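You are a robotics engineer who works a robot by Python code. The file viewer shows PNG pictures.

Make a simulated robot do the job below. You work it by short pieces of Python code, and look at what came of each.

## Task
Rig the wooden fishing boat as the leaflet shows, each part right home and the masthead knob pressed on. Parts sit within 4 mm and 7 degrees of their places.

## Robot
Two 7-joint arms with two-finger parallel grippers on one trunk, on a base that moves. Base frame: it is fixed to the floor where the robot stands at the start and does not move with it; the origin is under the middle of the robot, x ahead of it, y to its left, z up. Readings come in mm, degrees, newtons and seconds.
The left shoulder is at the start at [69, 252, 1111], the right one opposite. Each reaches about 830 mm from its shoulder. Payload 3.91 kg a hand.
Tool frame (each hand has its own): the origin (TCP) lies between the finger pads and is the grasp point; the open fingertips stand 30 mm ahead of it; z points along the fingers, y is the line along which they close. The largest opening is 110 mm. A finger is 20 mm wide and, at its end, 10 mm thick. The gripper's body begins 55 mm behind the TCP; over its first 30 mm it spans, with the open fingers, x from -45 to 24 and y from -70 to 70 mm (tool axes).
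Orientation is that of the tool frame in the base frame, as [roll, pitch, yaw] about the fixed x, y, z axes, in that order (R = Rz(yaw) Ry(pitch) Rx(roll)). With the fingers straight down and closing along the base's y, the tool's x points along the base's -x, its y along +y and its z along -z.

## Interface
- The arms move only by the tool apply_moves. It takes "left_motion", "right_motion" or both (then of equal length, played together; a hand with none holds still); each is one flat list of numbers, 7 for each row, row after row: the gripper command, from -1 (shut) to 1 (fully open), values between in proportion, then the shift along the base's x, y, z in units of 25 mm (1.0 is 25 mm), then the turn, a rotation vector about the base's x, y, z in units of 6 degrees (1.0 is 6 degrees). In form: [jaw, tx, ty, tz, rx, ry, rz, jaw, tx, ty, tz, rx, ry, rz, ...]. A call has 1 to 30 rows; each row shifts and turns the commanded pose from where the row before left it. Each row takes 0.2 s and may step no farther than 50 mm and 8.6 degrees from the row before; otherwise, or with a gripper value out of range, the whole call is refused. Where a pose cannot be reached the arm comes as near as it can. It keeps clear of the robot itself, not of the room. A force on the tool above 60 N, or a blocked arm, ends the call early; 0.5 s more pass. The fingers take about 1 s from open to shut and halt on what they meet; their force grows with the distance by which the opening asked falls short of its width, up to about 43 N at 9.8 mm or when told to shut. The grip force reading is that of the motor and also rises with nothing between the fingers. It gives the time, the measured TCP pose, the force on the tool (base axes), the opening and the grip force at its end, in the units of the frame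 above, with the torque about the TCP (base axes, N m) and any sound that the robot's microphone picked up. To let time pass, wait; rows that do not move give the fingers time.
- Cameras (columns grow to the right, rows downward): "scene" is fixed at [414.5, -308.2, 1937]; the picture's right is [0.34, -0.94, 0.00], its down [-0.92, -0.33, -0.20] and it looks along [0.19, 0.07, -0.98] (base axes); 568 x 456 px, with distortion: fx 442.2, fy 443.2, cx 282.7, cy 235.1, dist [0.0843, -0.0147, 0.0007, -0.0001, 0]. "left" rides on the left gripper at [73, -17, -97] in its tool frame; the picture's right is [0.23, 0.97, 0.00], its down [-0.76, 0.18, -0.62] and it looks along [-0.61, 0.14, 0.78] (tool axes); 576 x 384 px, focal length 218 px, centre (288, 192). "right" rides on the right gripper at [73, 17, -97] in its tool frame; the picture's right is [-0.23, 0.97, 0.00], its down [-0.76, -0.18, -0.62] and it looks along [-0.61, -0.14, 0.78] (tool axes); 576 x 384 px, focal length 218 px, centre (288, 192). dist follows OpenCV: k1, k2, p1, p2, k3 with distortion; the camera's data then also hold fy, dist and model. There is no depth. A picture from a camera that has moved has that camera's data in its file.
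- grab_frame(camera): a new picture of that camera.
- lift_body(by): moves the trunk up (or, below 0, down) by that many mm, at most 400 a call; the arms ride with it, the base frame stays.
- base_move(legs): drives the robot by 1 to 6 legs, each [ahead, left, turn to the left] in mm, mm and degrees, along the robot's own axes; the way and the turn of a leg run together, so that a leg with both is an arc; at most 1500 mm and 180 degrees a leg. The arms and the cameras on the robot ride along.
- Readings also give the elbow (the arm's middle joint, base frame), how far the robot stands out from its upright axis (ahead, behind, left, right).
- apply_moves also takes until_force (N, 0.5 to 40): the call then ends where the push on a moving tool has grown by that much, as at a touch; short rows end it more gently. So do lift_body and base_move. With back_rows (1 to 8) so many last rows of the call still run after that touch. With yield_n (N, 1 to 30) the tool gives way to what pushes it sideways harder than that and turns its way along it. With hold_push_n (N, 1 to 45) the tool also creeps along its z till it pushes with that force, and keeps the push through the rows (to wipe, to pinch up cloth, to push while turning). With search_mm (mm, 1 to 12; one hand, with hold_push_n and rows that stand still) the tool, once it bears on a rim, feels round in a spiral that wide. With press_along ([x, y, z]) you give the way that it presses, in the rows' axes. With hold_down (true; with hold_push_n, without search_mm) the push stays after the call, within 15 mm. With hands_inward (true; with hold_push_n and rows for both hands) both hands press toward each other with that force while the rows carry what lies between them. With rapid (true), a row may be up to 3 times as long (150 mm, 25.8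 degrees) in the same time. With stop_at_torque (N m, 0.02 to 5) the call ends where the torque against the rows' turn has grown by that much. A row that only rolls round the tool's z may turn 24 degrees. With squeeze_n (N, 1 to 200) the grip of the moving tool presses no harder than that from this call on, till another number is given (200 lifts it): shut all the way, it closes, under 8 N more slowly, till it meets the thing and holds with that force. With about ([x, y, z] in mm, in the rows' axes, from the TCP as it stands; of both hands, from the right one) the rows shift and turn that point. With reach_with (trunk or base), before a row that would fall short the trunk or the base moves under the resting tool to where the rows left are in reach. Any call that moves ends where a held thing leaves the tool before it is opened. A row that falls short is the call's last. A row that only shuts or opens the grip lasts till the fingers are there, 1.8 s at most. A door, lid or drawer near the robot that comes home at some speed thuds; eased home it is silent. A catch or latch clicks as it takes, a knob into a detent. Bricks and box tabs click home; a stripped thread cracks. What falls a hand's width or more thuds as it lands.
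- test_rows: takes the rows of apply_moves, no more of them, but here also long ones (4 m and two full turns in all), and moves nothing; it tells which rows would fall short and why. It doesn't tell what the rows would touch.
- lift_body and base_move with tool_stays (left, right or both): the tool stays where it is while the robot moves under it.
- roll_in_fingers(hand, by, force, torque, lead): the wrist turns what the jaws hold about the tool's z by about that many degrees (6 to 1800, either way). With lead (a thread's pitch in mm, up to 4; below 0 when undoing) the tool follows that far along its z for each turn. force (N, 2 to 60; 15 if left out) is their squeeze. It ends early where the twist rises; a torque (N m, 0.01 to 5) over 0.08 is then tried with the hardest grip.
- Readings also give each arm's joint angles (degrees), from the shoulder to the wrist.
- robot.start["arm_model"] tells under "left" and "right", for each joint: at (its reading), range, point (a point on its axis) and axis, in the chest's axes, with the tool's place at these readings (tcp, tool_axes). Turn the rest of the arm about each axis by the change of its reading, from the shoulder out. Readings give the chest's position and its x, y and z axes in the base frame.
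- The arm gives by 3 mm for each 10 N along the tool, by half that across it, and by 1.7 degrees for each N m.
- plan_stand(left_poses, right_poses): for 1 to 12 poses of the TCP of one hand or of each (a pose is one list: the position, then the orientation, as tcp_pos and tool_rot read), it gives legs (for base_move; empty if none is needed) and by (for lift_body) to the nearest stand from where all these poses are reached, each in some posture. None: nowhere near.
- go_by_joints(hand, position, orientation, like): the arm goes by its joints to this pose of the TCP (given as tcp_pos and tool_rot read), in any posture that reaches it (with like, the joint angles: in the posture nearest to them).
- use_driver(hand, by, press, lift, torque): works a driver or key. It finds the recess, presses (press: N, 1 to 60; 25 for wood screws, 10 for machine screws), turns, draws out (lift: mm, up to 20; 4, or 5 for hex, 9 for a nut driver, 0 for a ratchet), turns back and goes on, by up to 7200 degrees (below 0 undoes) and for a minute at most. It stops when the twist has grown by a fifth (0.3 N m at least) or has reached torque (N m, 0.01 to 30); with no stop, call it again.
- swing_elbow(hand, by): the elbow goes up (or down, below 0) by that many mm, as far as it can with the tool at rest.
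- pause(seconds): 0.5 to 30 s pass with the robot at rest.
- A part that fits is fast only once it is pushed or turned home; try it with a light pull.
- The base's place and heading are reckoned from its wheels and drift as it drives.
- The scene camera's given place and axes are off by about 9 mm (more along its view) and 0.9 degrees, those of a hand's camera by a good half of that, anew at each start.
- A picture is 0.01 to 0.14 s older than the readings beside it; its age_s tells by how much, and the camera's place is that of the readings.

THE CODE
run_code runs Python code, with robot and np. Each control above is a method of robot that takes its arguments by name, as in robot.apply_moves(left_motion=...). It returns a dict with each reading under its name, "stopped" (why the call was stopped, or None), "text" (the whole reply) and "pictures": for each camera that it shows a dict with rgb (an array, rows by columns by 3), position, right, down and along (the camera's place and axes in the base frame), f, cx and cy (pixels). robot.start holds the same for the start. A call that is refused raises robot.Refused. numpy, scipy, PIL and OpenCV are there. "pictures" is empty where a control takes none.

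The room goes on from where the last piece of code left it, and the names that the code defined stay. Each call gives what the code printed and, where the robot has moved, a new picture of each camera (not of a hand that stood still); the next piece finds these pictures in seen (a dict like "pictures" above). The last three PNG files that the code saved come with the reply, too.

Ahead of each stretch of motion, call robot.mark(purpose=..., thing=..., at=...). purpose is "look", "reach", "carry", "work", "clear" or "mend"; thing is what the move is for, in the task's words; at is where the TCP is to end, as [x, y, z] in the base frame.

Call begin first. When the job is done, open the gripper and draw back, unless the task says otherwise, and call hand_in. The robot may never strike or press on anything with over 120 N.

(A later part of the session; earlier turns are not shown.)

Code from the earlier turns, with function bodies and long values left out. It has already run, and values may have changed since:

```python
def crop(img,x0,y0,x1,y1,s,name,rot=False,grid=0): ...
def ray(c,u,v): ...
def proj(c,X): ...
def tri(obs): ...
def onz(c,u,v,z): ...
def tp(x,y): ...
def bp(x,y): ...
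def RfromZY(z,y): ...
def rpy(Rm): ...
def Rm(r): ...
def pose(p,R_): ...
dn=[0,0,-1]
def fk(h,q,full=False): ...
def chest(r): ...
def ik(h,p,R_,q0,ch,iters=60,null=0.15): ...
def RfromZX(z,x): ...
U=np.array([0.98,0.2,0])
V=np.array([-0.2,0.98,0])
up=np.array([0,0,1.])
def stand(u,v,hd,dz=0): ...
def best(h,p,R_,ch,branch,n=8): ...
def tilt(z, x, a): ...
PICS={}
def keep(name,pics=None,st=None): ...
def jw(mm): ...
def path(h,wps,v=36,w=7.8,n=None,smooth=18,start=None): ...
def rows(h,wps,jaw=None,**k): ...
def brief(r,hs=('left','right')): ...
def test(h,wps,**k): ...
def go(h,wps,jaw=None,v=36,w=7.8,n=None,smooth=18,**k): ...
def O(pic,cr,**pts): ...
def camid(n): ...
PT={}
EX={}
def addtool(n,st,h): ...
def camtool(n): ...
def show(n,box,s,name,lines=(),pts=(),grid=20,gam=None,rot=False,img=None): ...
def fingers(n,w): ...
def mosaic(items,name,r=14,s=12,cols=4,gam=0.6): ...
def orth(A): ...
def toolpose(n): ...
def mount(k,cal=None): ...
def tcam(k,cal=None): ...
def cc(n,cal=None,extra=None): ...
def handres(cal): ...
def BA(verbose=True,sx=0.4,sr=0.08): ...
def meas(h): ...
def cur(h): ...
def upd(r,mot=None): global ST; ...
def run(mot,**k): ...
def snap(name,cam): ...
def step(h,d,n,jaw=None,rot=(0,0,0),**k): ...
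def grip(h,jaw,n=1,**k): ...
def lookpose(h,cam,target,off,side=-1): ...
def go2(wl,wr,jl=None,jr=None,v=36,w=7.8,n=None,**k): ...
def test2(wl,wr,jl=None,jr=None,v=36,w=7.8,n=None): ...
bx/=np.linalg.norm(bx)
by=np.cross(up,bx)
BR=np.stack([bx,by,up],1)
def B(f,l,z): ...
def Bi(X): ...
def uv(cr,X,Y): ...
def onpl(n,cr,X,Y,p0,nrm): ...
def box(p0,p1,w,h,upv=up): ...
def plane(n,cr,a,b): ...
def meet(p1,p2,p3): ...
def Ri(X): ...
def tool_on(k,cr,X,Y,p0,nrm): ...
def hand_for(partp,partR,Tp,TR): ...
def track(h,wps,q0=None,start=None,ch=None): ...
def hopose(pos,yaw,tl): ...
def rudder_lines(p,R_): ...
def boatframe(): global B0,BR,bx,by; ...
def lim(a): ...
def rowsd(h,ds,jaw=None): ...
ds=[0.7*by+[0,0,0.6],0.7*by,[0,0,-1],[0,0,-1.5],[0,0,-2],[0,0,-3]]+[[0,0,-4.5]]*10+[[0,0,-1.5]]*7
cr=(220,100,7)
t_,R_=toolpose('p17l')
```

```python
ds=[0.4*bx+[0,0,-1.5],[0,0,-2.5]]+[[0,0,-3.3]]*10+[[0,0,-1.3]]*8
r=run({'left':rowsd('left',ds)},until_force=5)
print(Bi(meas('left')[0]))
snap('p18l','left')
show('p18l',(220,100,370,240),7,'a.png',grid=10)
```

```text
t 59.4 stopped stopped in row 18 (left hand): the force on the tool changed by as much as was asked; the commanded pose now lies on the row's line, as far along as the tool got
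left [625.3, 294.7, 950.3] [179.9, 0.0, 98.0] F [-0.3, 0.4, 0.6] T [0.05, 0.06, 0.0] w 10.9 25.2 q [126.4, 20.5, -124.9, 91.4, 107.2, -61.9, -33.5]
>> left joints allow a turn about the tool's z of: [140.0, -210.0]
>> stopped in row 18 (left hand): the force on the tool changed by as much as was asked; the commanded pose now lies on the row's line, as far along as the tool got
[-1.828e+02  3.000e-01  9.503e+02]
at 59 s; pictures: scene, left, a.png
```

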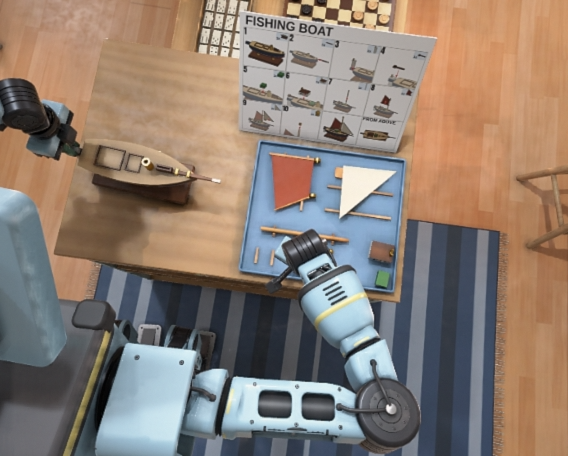

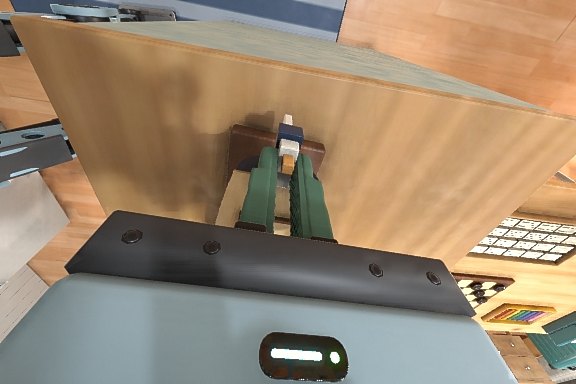

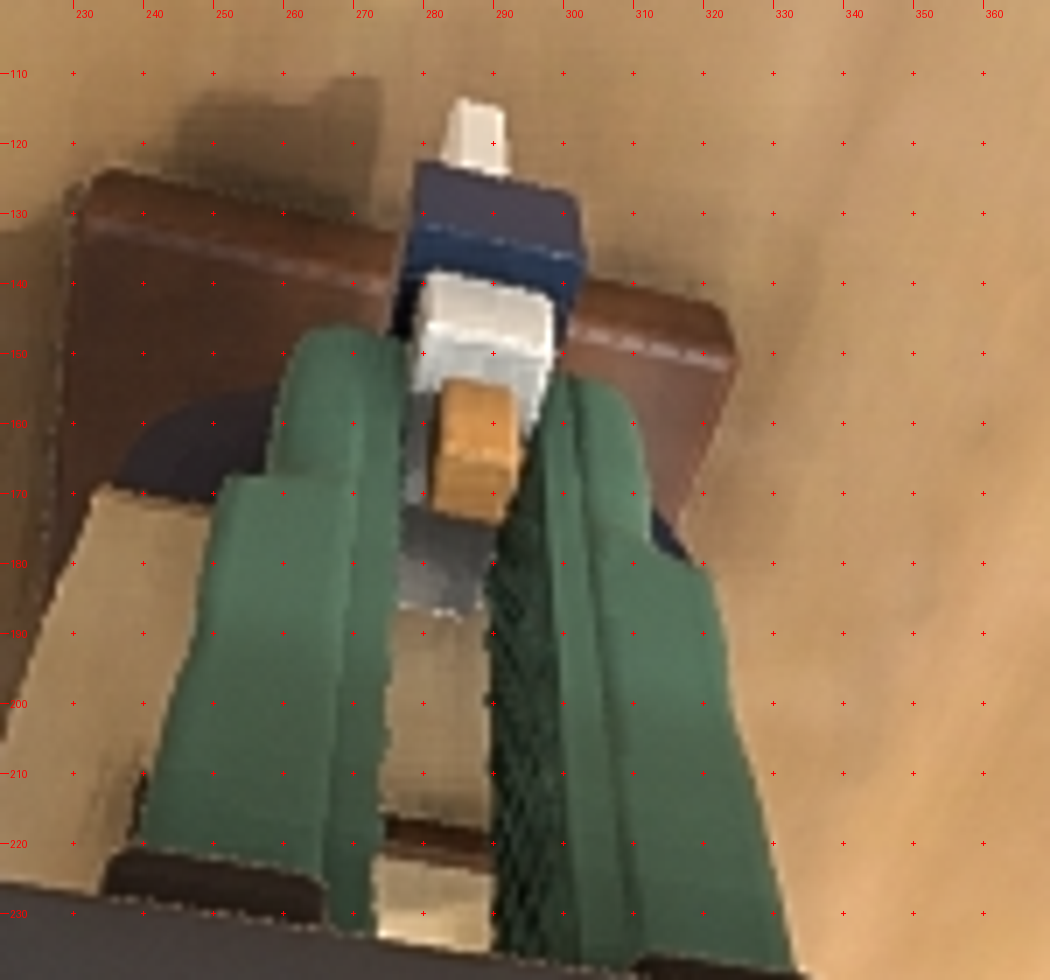

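```python
t_,R_=toolpose('p18l');print([Bi(t_+R_@tool_on('l',(220,100,7),*q,[0,0,6.5],[0,0,1])).tolist() for q in((438,443),(514,455),(432,512),(503,525))])
show('p15r',(250,105,320,190),14,'a.png',pts=[PT['tilhole'],PT['tiltip']],grid=5,gam=0.8)
show('p12r',(260,0,345,30),14,'b.png',grid=5,gam=0.8)
show('p11r',(260,0,345,30),14,'c.png',grid=5,gam=0.8)
```

```text
[[-195.4, -3.2, 943.6], [-195.7, 3.1, 943.6], [-188.7, -2.3, 943.6], [-188.8, 3.9, 943.6]]
at 59 s; pictures: a.png, b.png, c.png
```

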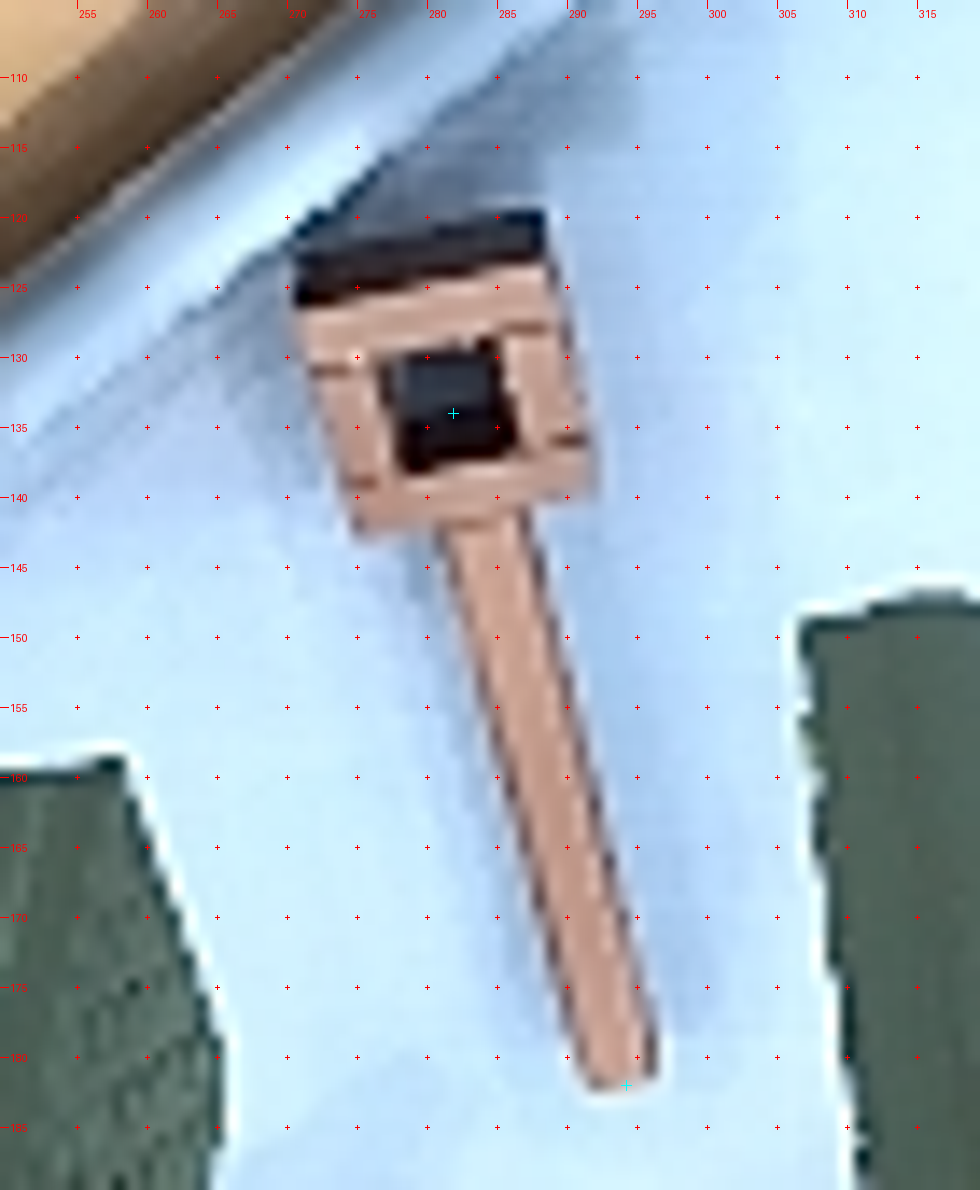

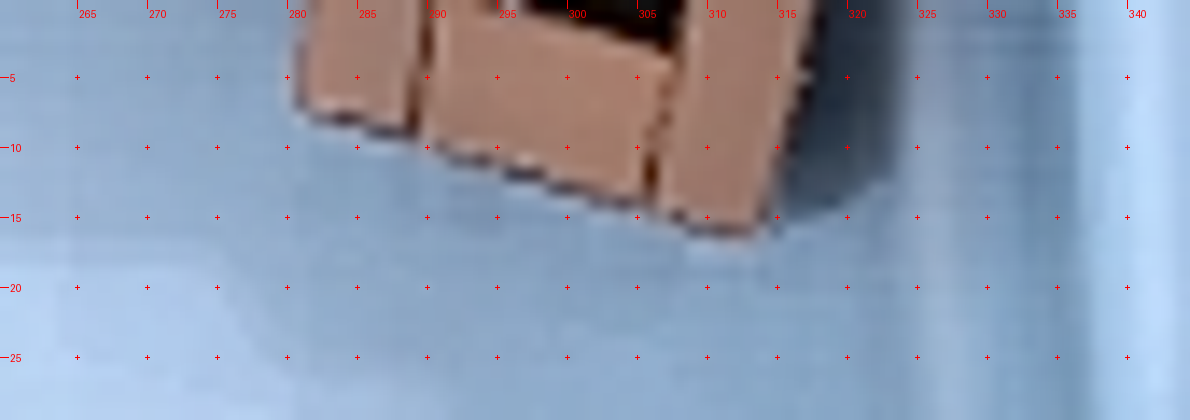

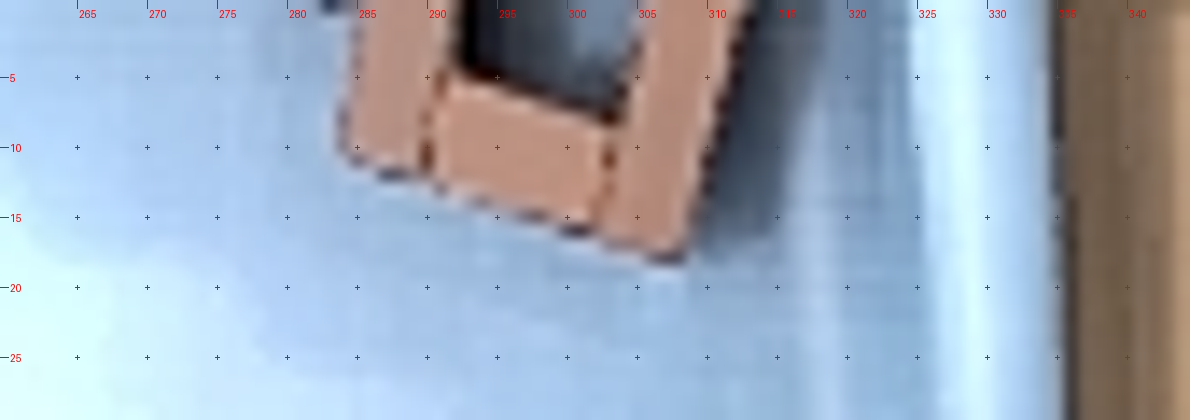

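```python
O('p15r',(250,105,14),tilhole=(449,405),tiltip=(622,1086),tiA=(549,263),tiF=(598,492),tiA2=(294,311))
O('p11r',(260,0,14),tiF=(341,155),tiA=(684,264))
O('p12r',(260,0,14),tiF=(296,112),tiA=(762,239))
O('p7l',(0,0,9),tiA=(135,177),tiA2=(40,170))
O('p15r',(0,0,1),mfoot=(445.5,147.8))
BA(['tilhole','tiltip','tiA','tiF','tiA2','mfoot'])
td=PT['tiltip']-PT['tilhole'];print(np.degrees(np.arcsin(td[2]/np.linalg.norm(td))));td[2]=0;td/=np.linalg.norm(td);tn=np.cross(up,td)
Ti=lambda X:np.round([(X-PT['tilhole'])@td,(X-PT['tilhole'])@tn,X[2]],1)
a=plane('p15r',(250,105,14),(0,447),(565,0));b=plane('p11r',(260,0,14),(910,0),(928,420))
for s in(-25,-12,0,20):print('rim',Ti(meet(a,b,(PT['tilhole']+s*tn,tn))))
for z in(832,836,840):print(z,[Ti(onpl('p15r',(250,105,14),*q,[0,0,z],up)) for q in((0,447),(290,232),(565,0))])
print([Ti(onpl('p15r',(250,105,14),*q,[0,0,833.5],up)) for q in((294,311),(549,263),(355,538),(598,492),(378,357),(500,335),(402,474),(521,451),(447,535),(527,520))])
print([Ti(onpl('p15r',(250,105,14),*q,[0,0,824.5],up)) for q in((545,208),(300,255))])
```

```text
r [ 0.85 -2.02 -8.78 -0.05  0.54 -0.58] +- [0.2  0.36 0.49 0.08 0.07 0.05]
l [ 1.73  0.3  -6.36  0.13  0.42 -0.05] +- [0.17 0.35 0.48 0.09 0.06 0.06]
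s [-11.84   3.18   7.28  -0.1    0.64  -0.46] +- [3.75 5.23 1.34 0.27 0.19 0.06]
d [0.89 2.18 0.11] +- [0.85 0.75 0.11]
g [  9.53  29.69   0.53  23.43 -63.63  45.68  25.09] +- [0.11 0.45 0.16 0.42 0.52 0.33 0.19]
hand res 1.1 cost 116 ex {'p11r': [0.8, 0.1, 0.0, 0.0, -0.0, -0.0]}
tiltip [ 604.  -311.2  828.6] [0.4 0.4 0.6] {}
mfoot [ 619.1 -174.6  838.3] [0.4 0.4 0.6] {'p7l': 0.8, 'p11r': 2.7}
tilhole [ 549.9 -298.6  833.2] [0.4 0.4 0.8] {}
tiA [ 544.1 -289.2  833.9] [0.3 0.3 0.8] {'p7l': 0.9}
tiF [ 559.1 -292.5  832.5] [0.3 0.3 1.3] {}
tiA2 [ 540.3 -304.3  833.2] [0.4 0.5 0.9] {}
-4.730249889863985
rim [ -4.9 -25.  834.2]
rim [-10.8 -12.  832.7]
rim [-16.1   0.  831.4]
rim [-25.1  20.  829.1]
832 [array([ -2.9, -28. , 832. ]), array([-12.3,  -6.9, 832. ]), array([-21.9,  11.8, 832. ])]
836 [array([ -4.5, -26.9, 836. ]), array([-13.7,  -6.3, 836. ]), array([-23.1,  12. , 836. ])]
840 [array([ -6.1, -25.8, 840. ]), array([-15. ,  -5.6, 840. ]), array([-24.3,  12.2, 840. ])]
[array([ -8.1,  -7.7, 833.5]), array([ -7.8,   7.9, 833.5]), array([  6.9,  -7.7, 833.5]), array([  7.1,   7.9, 833.5]), array([ -4.3,  -3.4, 833.5]), array([ -4.1,   4.1, 833.5]), array([  3.4,  -3.8, 833.5]), array([  3.4,   3.7, 833.5]), array([  8. ,  -2. , 833.5]), array([  8. ,   3.1, 833.5])]
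[array([ -7.8,   7.7, 824.5]), array([ -8.1,  -7.8, 824.5])]
at 59 s; pictures: none, as the robot has not moved
```

```python
a5=np.radians(4.8);tf=np.cos(a5)*td-np.sin(a5)*up;tu=np.cross(tf,tn);TI=np.stack([tf,tn,tu],1)
tO=PT['tilhole']+0.0*td
Rti=RfromZX(-tu,-tf);pti=tO+6*tf-6.3*tu+30*tu;print(pti,(pti+Rti@[-10,0,30])[2])
pV,RV=lookpose('left',np.array([490,520,1010.]),[635,260,930],22);print(pV,rpy(RV))
pl0,Rl0=cur('left')
wl=[(pl0+[0,0,32],None),(pl0+[-25,60,50],None),(pV,RV)]
print(track('left',wl));test('left',wl)
robot.mark(purpose="clear",thing="rudder",at=pV.tolist())
grip('left',jw(32))
robot.mark(purpose="reach",thing="tiller",at=pti.tolist())
N=len(rows('left',wl,v=25))//7
a=np.array(rows('left',wl,jw(32),v=25,n=N)).reshape(-1,7);a[4:,0]=jw(60)
run({'left':a.ravel().tolist(),'right':rows('right',[(pti+[0,0,12],Rti)],jw(24),n=N)})
snap('p19l','left');snap('p19r','right')
show('p19r',(240,115,330,205),10,'a.png',fingers('p19r',24),[PT[k] for k in('tilhole','tiltip','tiA','tiF','tiA2')],grid=10,gam=0.8)
show('p19l',(220,70,370,170),9,'b.png',pts=[B(-192,0.3,943.6)]+[PT[k] for k in('sternS','sternP','sock','cSA','cPA')],grid=10,gam=0.8)
```

```text
[ 557.67965961 -300.43136856  856.30802729] 825.5764630839008
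[ 566.15539614  416.43175689 1009.738872  ] [180.0, 52.96, 119.15]
(array([ 85.31323636,  69.86503382, -73.93342102, 107.19644349,
       121.36460411, -47.684148  , -55.26433662]), 29, np.float64(0.0), array([ 199.,  643., 1150.]))
12 rows: every row is in reach
t 59.9 stopped None
left [625.3, 294.6, 950.3] [179.9, 0.0, 98.0] F [-0.2, -0.2, 0.3] T [0.02, 0.01, -0.01] w 31.8 0.1 q [126.3, 20.5, -124.9, 91.4, 107.2, -61.9, -33.5]
>> left joints allow a turn about the tool's z of: [140.0, -210.0]
t 63.0 stopped None
left [566.5, 415.7, 1010.1] [179.9, 52.9, 119.1] F [-0.3, 0.0, 0.2] T [-0.03, -0.01, -0.02] w 59.7 0.0 q [112.7, 69.3, -107.9, 107.2, 134.6, -39.2, -64.2]
right [558.2, -300.0, 869.3] [179.7, -5.0, 167.2] F [0.8, 0.6, -0.4] T [0.01, -0.03, 0.04] w 24.3 0.0 q [86.6, 88.7, -94.5, 119.4, 80.2, -69.3, 57.9]
>> left joints allow a turn about the tool's z of: [110.0, -260.0]
>> right joints allow a turn about the tool's z of: [110.0, -230.0]
at 63 s; pictures: scene, right, left, a.png, b.png
```

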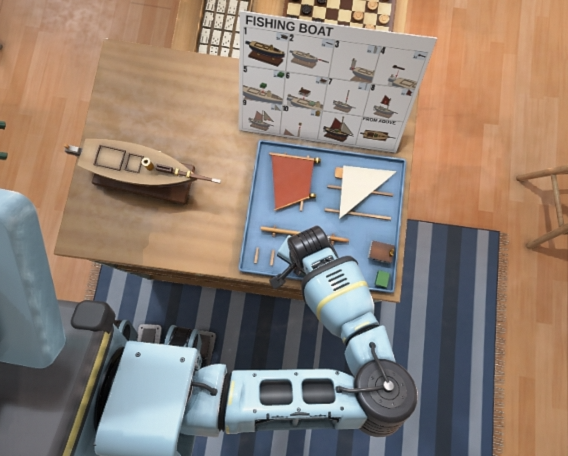

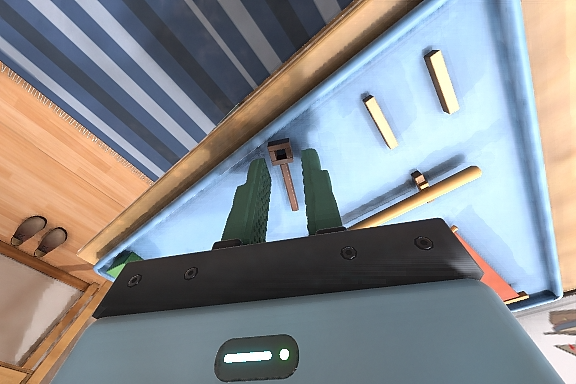

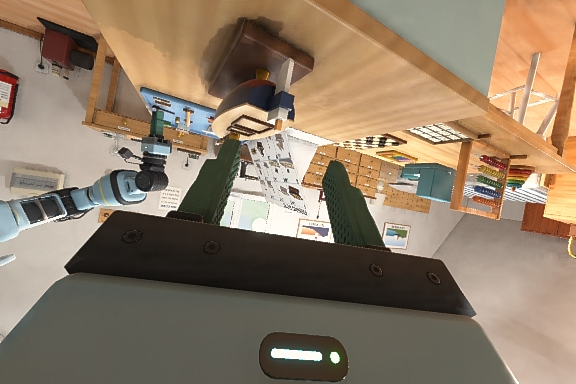

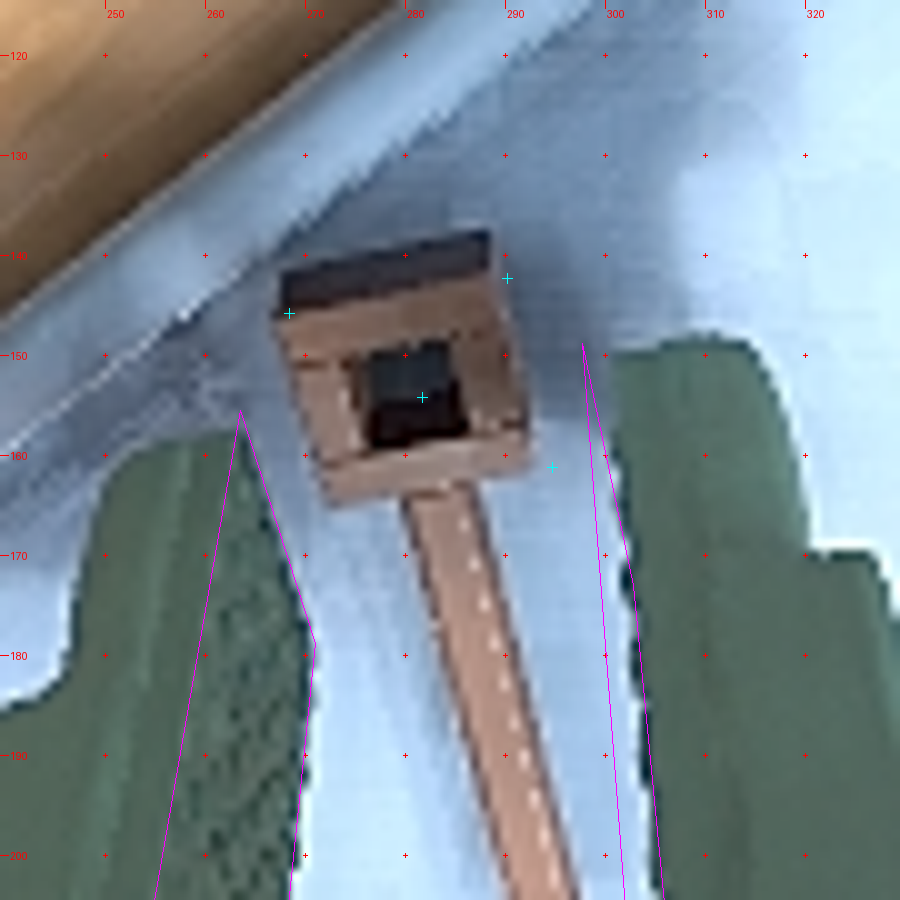

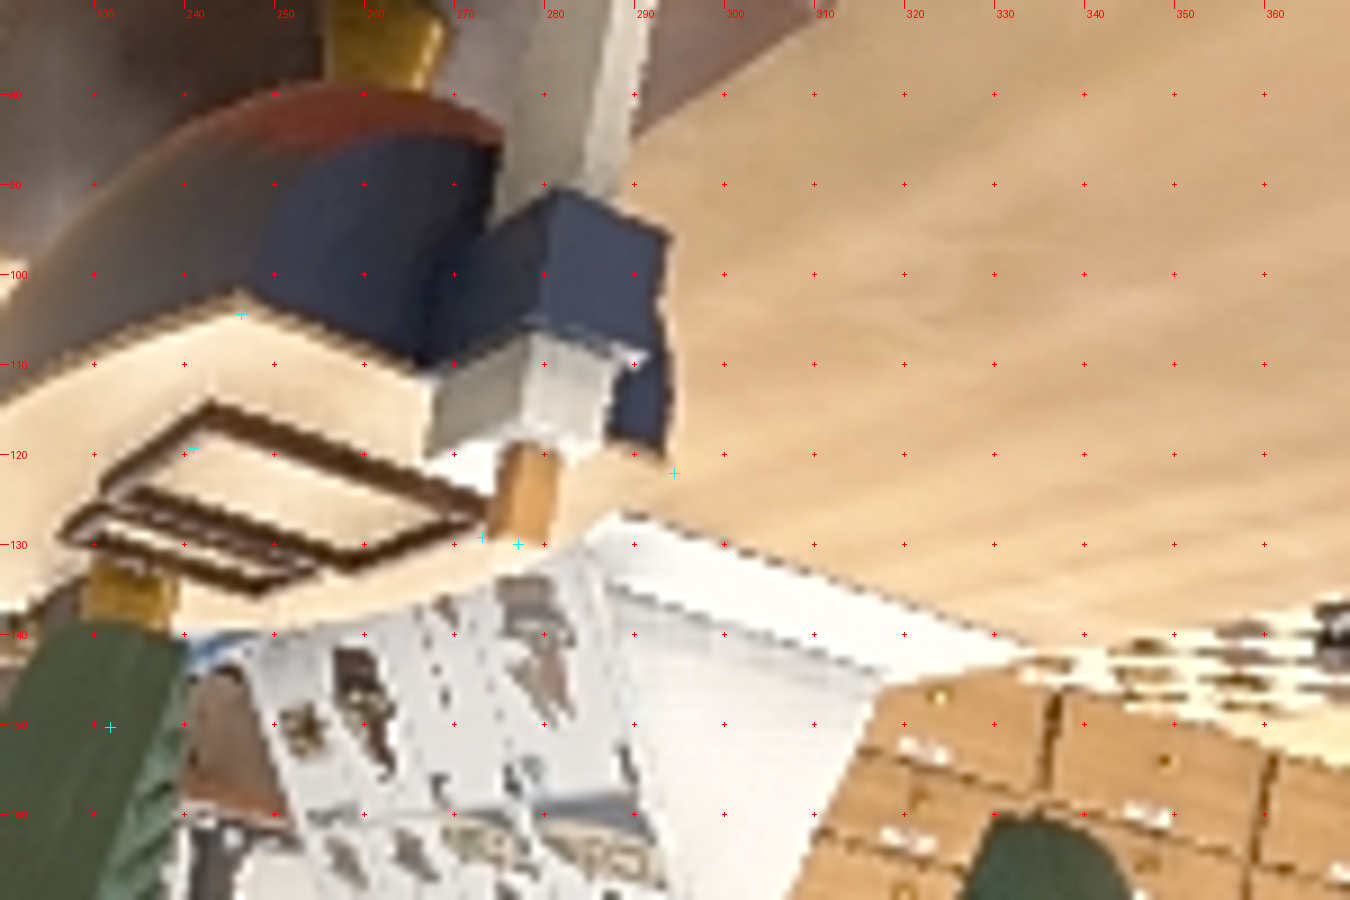

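```python
O('p19l',(220,70,9),sternS=(240,306),sternP=(670,464),cSA=(212,428),cPA=(482,527))
O('p19r',(240,115,10),tilhole=(411,395),tiA=(493,278),tiA2=(275,322),tiF=(532,466))
p,R_=cur('right')
r=step('right',R_@[0,-0.7,0]+[0,0,-12.3],5,until_force=3)
grip('right',-1,squeeze_n=25)
snap('p20r','right');show('p20r',(250,125,320,205),13,'a.png',grid=5,gam=0.6)
```

```text
t 64.4 stopped None
right [558.2, -300.5, 856.1] [179.6, -5.0, 167.3] F [-0.1, 0.3, 0.5] T [0.01, -0.01, 0.02] w 24.3 0.1 q [85.2, 87.9, -95.2, 118.3, 79.2, -67.4, 57.9]
>> right joints allow a turn about the tool's z of: [110.0, -230.0]
t 65.4 stopped None
right [558.1, -300.5, 856.0] [179.6, -5.0, 167.3] F [-0.4, -0.2, 0.2] T [-0.02, -0.01, 0.03] w 14.8 25.2 q [85.2, 87.9, -95.2, 118.3, 79.1, -67.4, 57.9]
>> right joints allow a turn about the tool's z of: [110.0, -230.0]
at 65 s; pictures: scene, right, a.png
```

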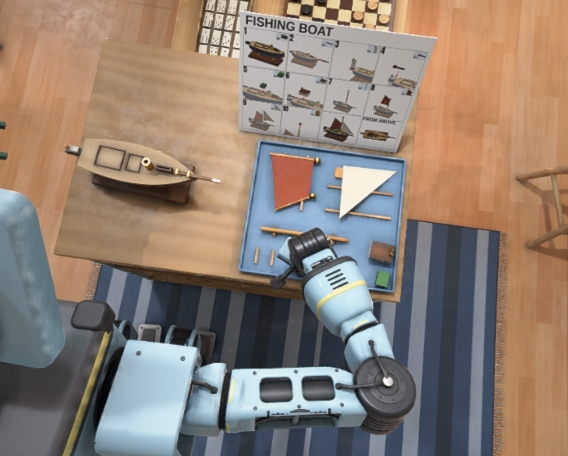

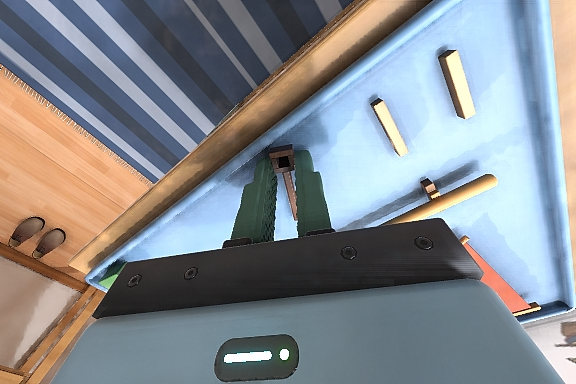

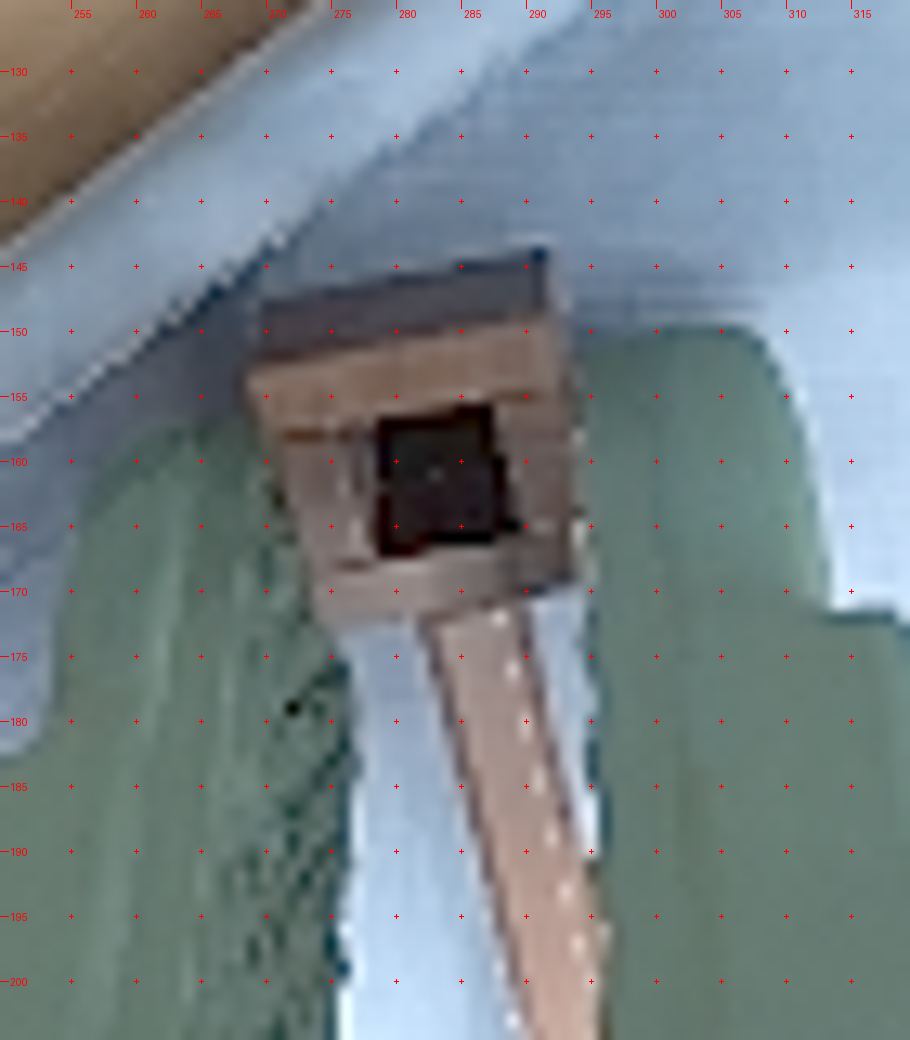

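```python
t_,R_=toolpose('p20r');zt=(R_.T@(PT['tilhole']-t_));print(zt)
cs=[tool_on('r',(250,125,13),*q,[0,0,zt[2]],[0,0,1]) for q in((247,368),(553,316),(323,627),(343,428),(493,402),(378,560),(521,536))];print(np.round(cs,1))
Th=np.mean(cs[3:],0);print(Th)
RtP=RfromZX(dn,-bx);pegtop=B(-192,0.3,943.6)
ptP=pegtop+[0,0,8.5+28]-RtP@Th;print(ptP)
p,R_=cur('right')
wp=[(p+[0,0,40],None),([575,-200,975],RfromZX(dn,-U+0.5*V)),([610,100,1020],RfromZX(dn,-0.3*U+V)),(ptP+[0,-25,8],RtP),(ptP,RtP)]
test('right',wp,v=42);print(track('right',wp))
print(robot.test_rows(right_motion=rows('right',wp+[(ptP-[0,0,45],RtP)],v=42))['text'])
```

```text
[ 7.12291016 -0.69148814 23.80127298]
[[15.3 -7.5 23.8]
 [14.8  8.  23.8]
 [-0.5 -7.7 23.8]
 [10.9 -3.6 23.8]
 [10.8  4.1 23.8]
 [ 3.  -3.8 23.8]
 [ 2.8  3.8 23.8]]
[ 6.87361255  0.10416251 23.80127298]
[ 624.83350587  296.96458983 1003.90127298]
18 rows: every row is in reach
(array([109.99679056, -13.0180855 , -93.47669709,  53.42895255,
        92.82875784, -87.53359531, 161.45786168]), 8, np.float64(0.0), array([5.400e+02, 1.000e+00, 1.206e+03]))
every row is in reach
at 65 s; pictures: scene
```

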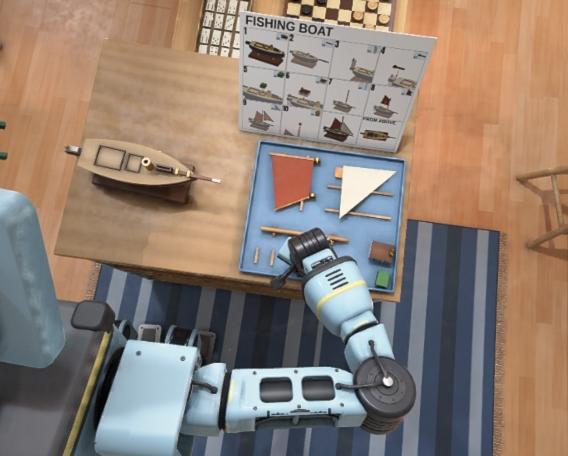

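```python
robot.mark(purpose="carry",thing="tiller",at=(ptP-[0,0,41]).tolist())
go('right',wp,v=42)
snap('p21r','right');snap('p21l','left')
def samepose(n,m): PICS[n]['TP'],PICS[n]['TR']=toolpose(m);EX[n]=EX.get(m,np.zeros(6))
samepose('p21l','p19l')
pegl=box(pegtop,pegtop-[0,0,13],6.5,6.5,upv=bx)
t_,R_=toolpose('p21r');th=t_+R_@Th;print(Bi(th))
til=box(th,th+8.5*R_[:,2],15.4,15.4,upv=bx)+[[th+2.7*R_[:,2],th+2.7*R_[:,2]-55*R_[:,0]]]
show('p21r',(245,105,325,190),12,'a.png',pegl,grid=5)
show('p21l',(235,95,315,175),12,'b.png',pegl+til,grid=5)
```

```text
t 69.5 stopped None
right [625.8, 298.2, 1006.5] [179.9, 0.1, 98.0] F [-0.5, -0.3, -0.6] T [0.0, 0.01, 0.01] w 14.8 24.5 q [106.7, -13.2, -85.7, 53.3, 84.6, -92.4, 161.4]
>> right joints allow a turn about the tool's z of: [10.0, -330.0]
[-193.5    2.   981.5]
at 69 s; pictures: scene, right, a.png, b.png
```

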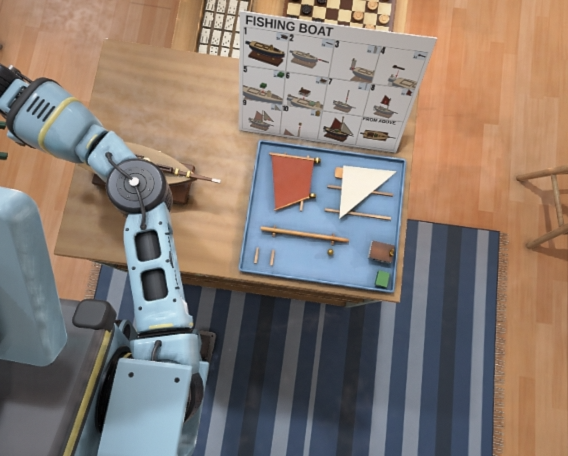

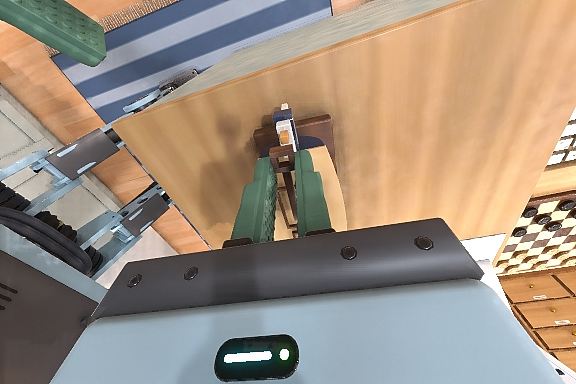

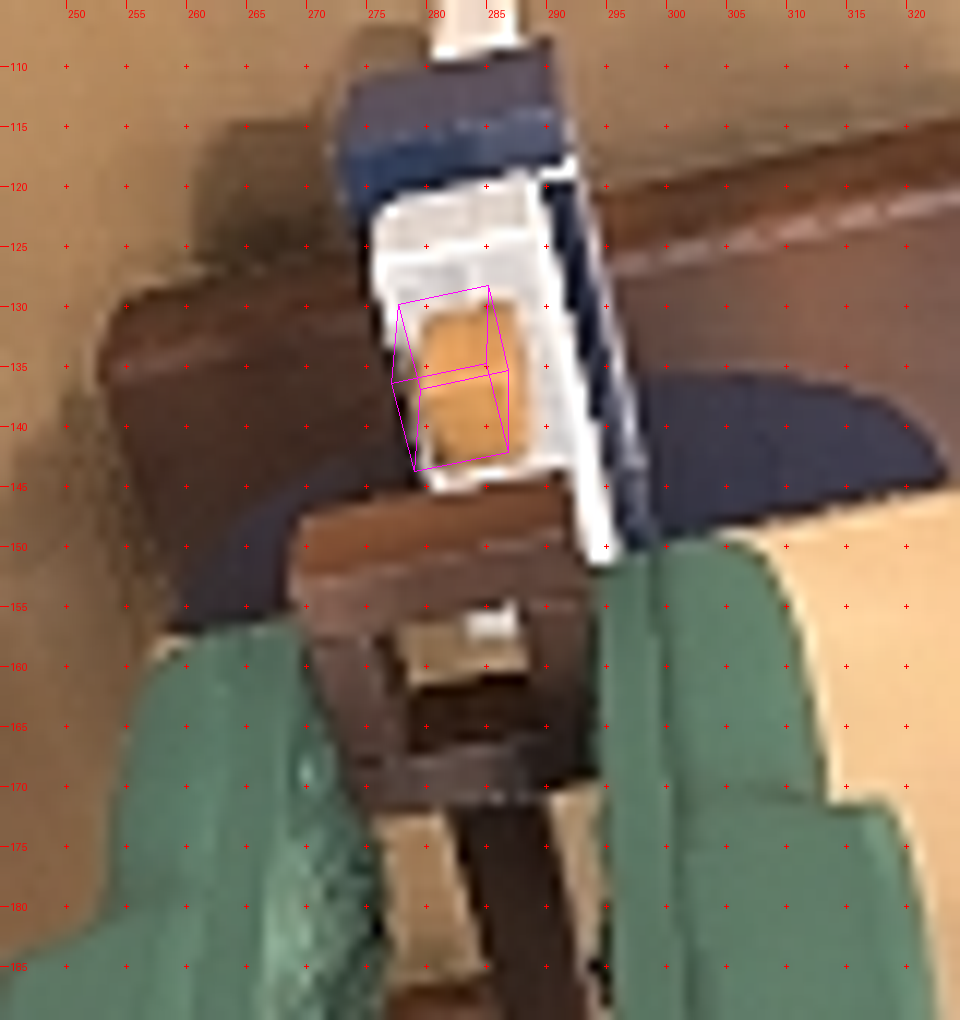

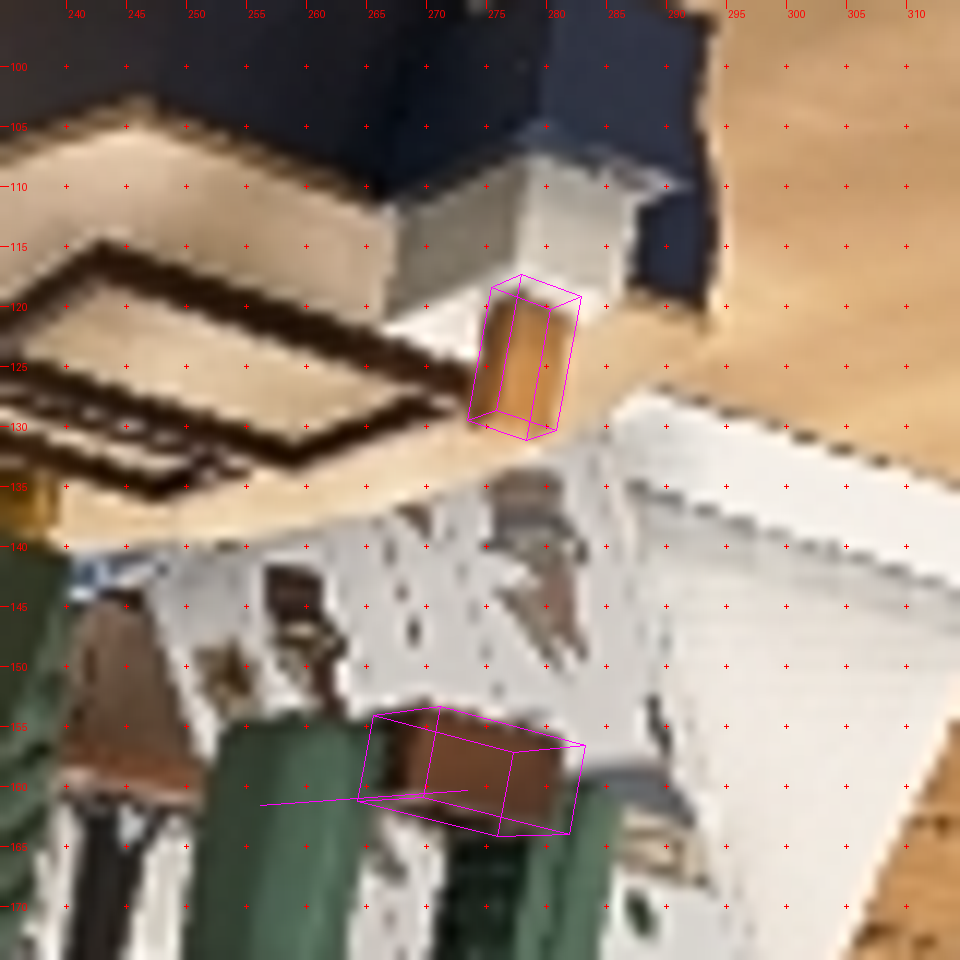

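```python
step('right',1.3*bx+[0,0,-27],4,until_force=3)
snap('p22r','right');snap('p22l','left');samepose('p22l','p19l')
t_,R_=toolpose('p22r');th=t_+R_@Th;print(Bi(th))
show('p22r',(255,120,315,180),16,'a.png',pegl,grid=5)
show('p22l',(250,100,305,150),18,'b.png',grid=5)
```

```text
t 70.9 stopped None
right [624.7, 294.9, 976.2] [-180.0, 0.0, 98.1] F [-0.1, 0.0, 0.0] T [0.01, -0.03, 0.04] w 14.8 25.3 q [103.8, -12.8, -86.8, 53.9, 82.8, -90.4, 161.6]
>> right joints allow a turn about the tool's z of: [10.0, -330.0]
[-1.915e+02  8.000e-01  9.531e+02]
at 71 s; pictures: scene, right, a.png, b.png
```

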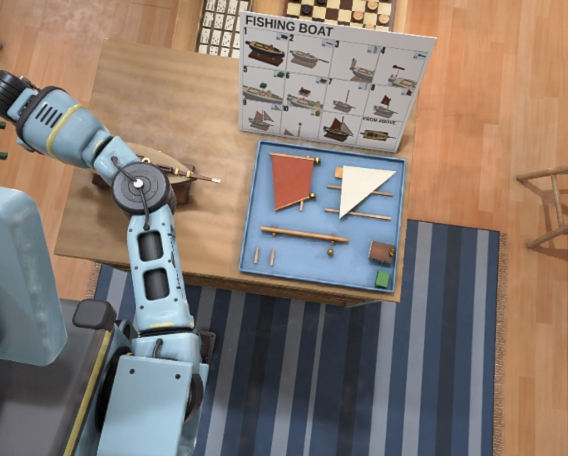

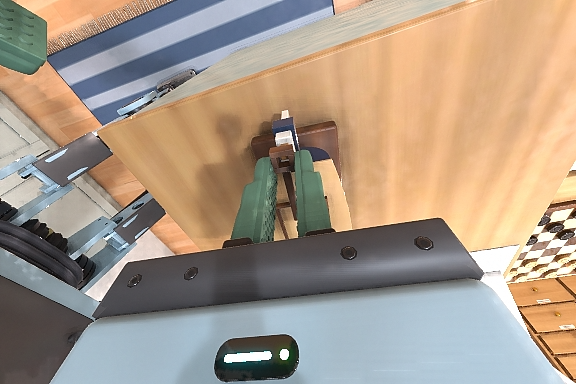

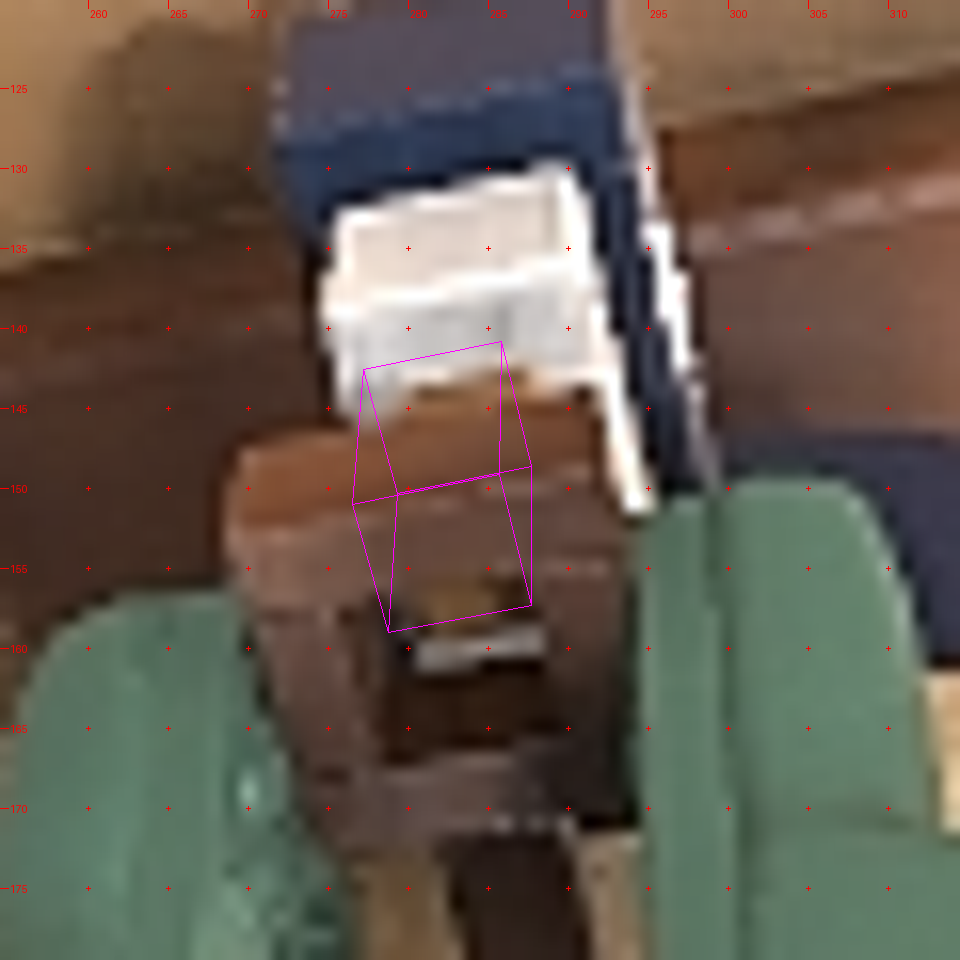

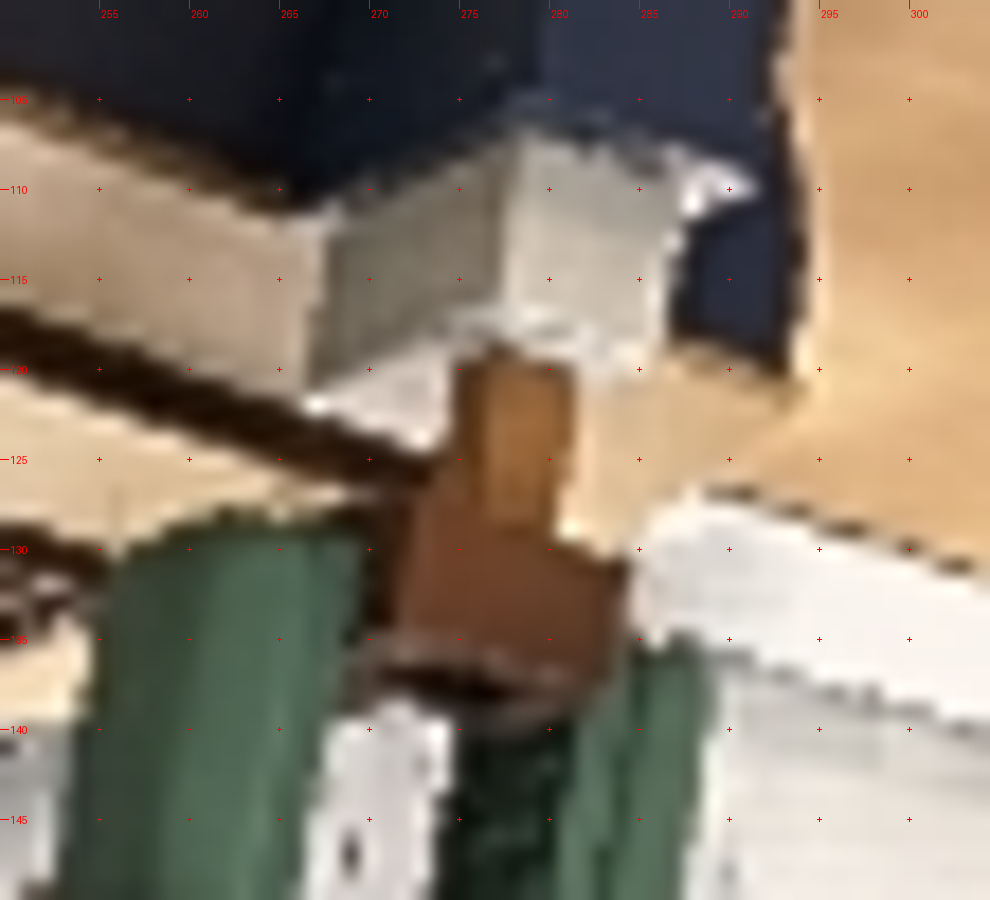

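```python
robot.mark(purpose="work",thing="tiller",at=(cur('right')[0]+[0,0,-14]).tolist())
ds=[0.3*bx+0.4*by+[0,0,-0.6]]+[[0,0,-1.2]]*15
r=run({'right':rowsd('right',ds)},until_force=5)
snap('p23r','right');snap('p23l','left');samepose('p23l','p19l')
t_,R_=toolpose('p23r');th=t_+R_@Th;print(Bi(th))
show('p23r',(255,120,315,180),14,'a.png',grid=5)
show('p23l',(250,100,305,150),16,'b.png',grid=5)
```

```text
t 74.3 stopped stopped in row 14 (right hand): the force on the tool changed by as much as was asked; the commanded pose now lies on the row's line, as far along as the tool got
right [626.3, 295.9, 962.7] [-180.0, 0.0, 98.1] F [0.1, -0.6, 0.8] T [0.01, -0.02, 0.0] w 14.8 24.8 q [102.5, -13.0, -87.2, 53.2, 81.8, -89.5, 161.1]
>> right joints allow a turn about the tool's z of: [10.0, -330.0]
>> stopped in row 14 (right hand): the force on the tool changed by as much as was asked; the commanded pose now lies on the row's line, as far along as the tool got
[-191.8    1.7  940.2]
at 74 s; pictures: scene, right, a.png, b.png
```

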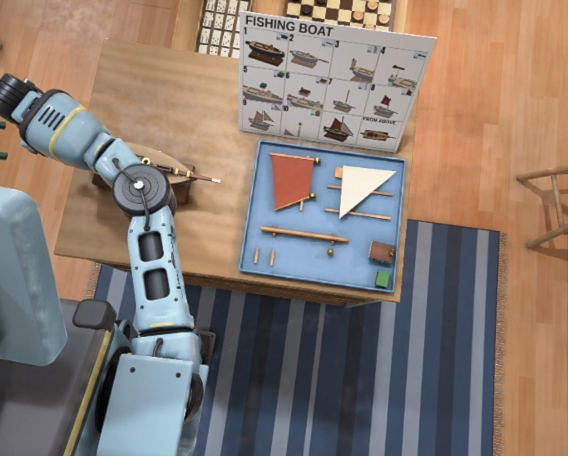

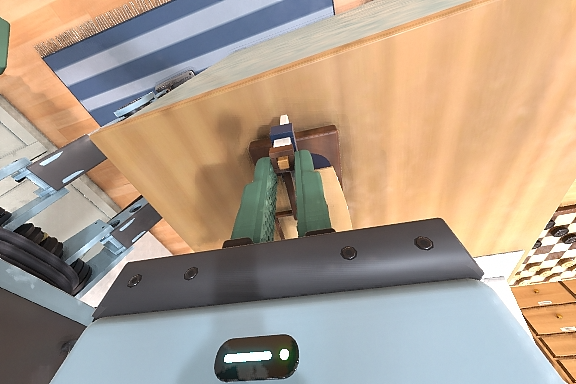

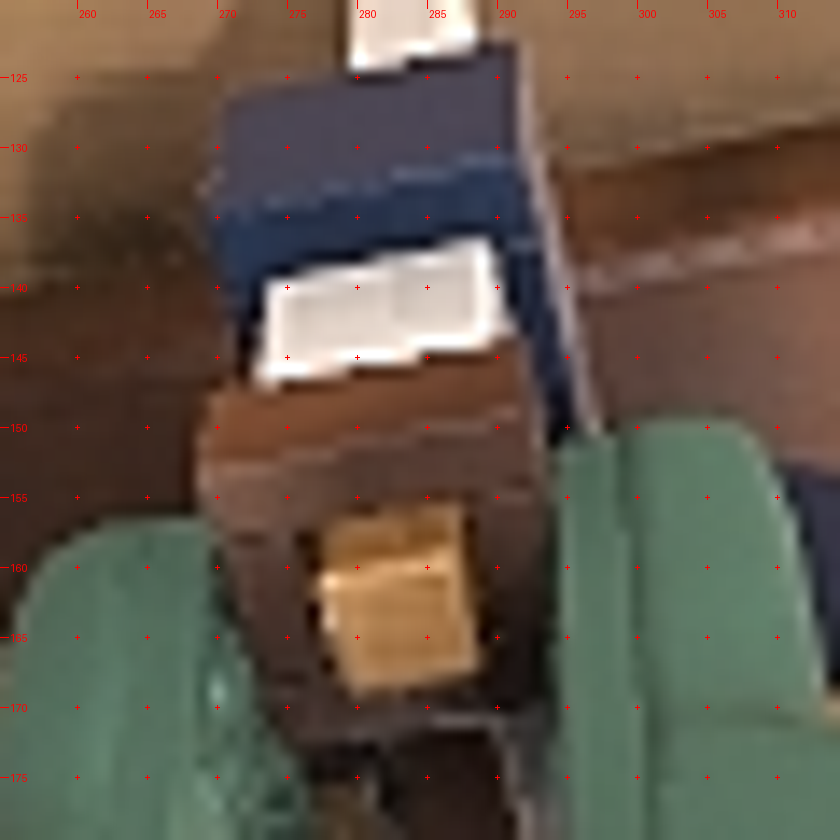

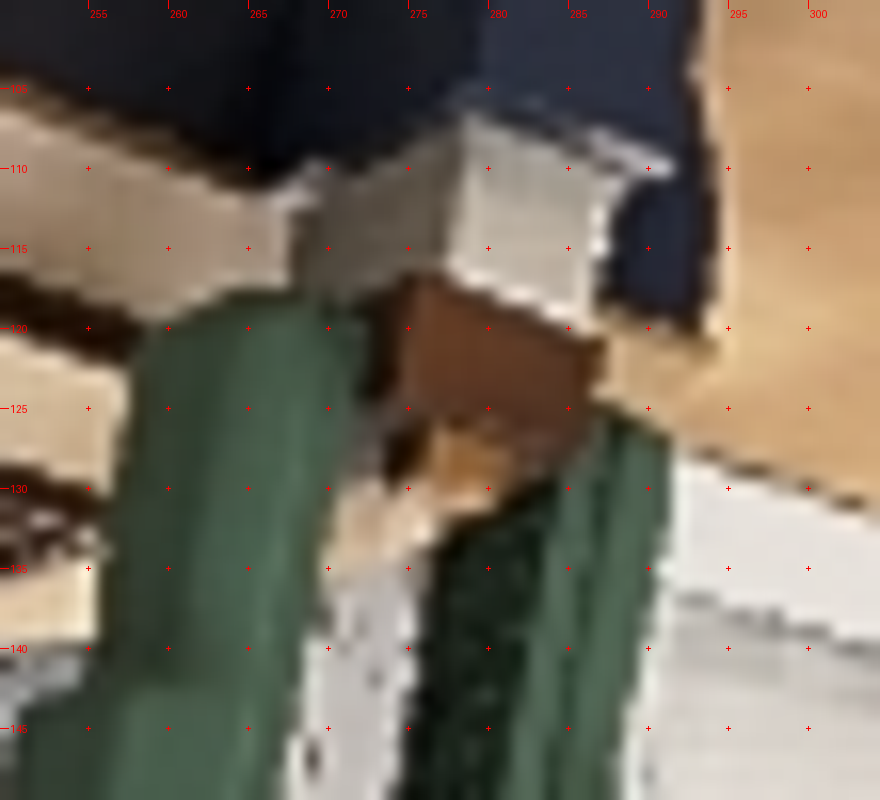

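```python
show('p0_s',(362,235,402,297),18,'a.png',grid=5)
show('p15r',(100,195,220,270),10,'b.png',grid=10)
show('p6',(280,0,576,150),5,'c.png',grid=10)
```

```text
at 74 s; pictures: a.png, b.png, c.png
```

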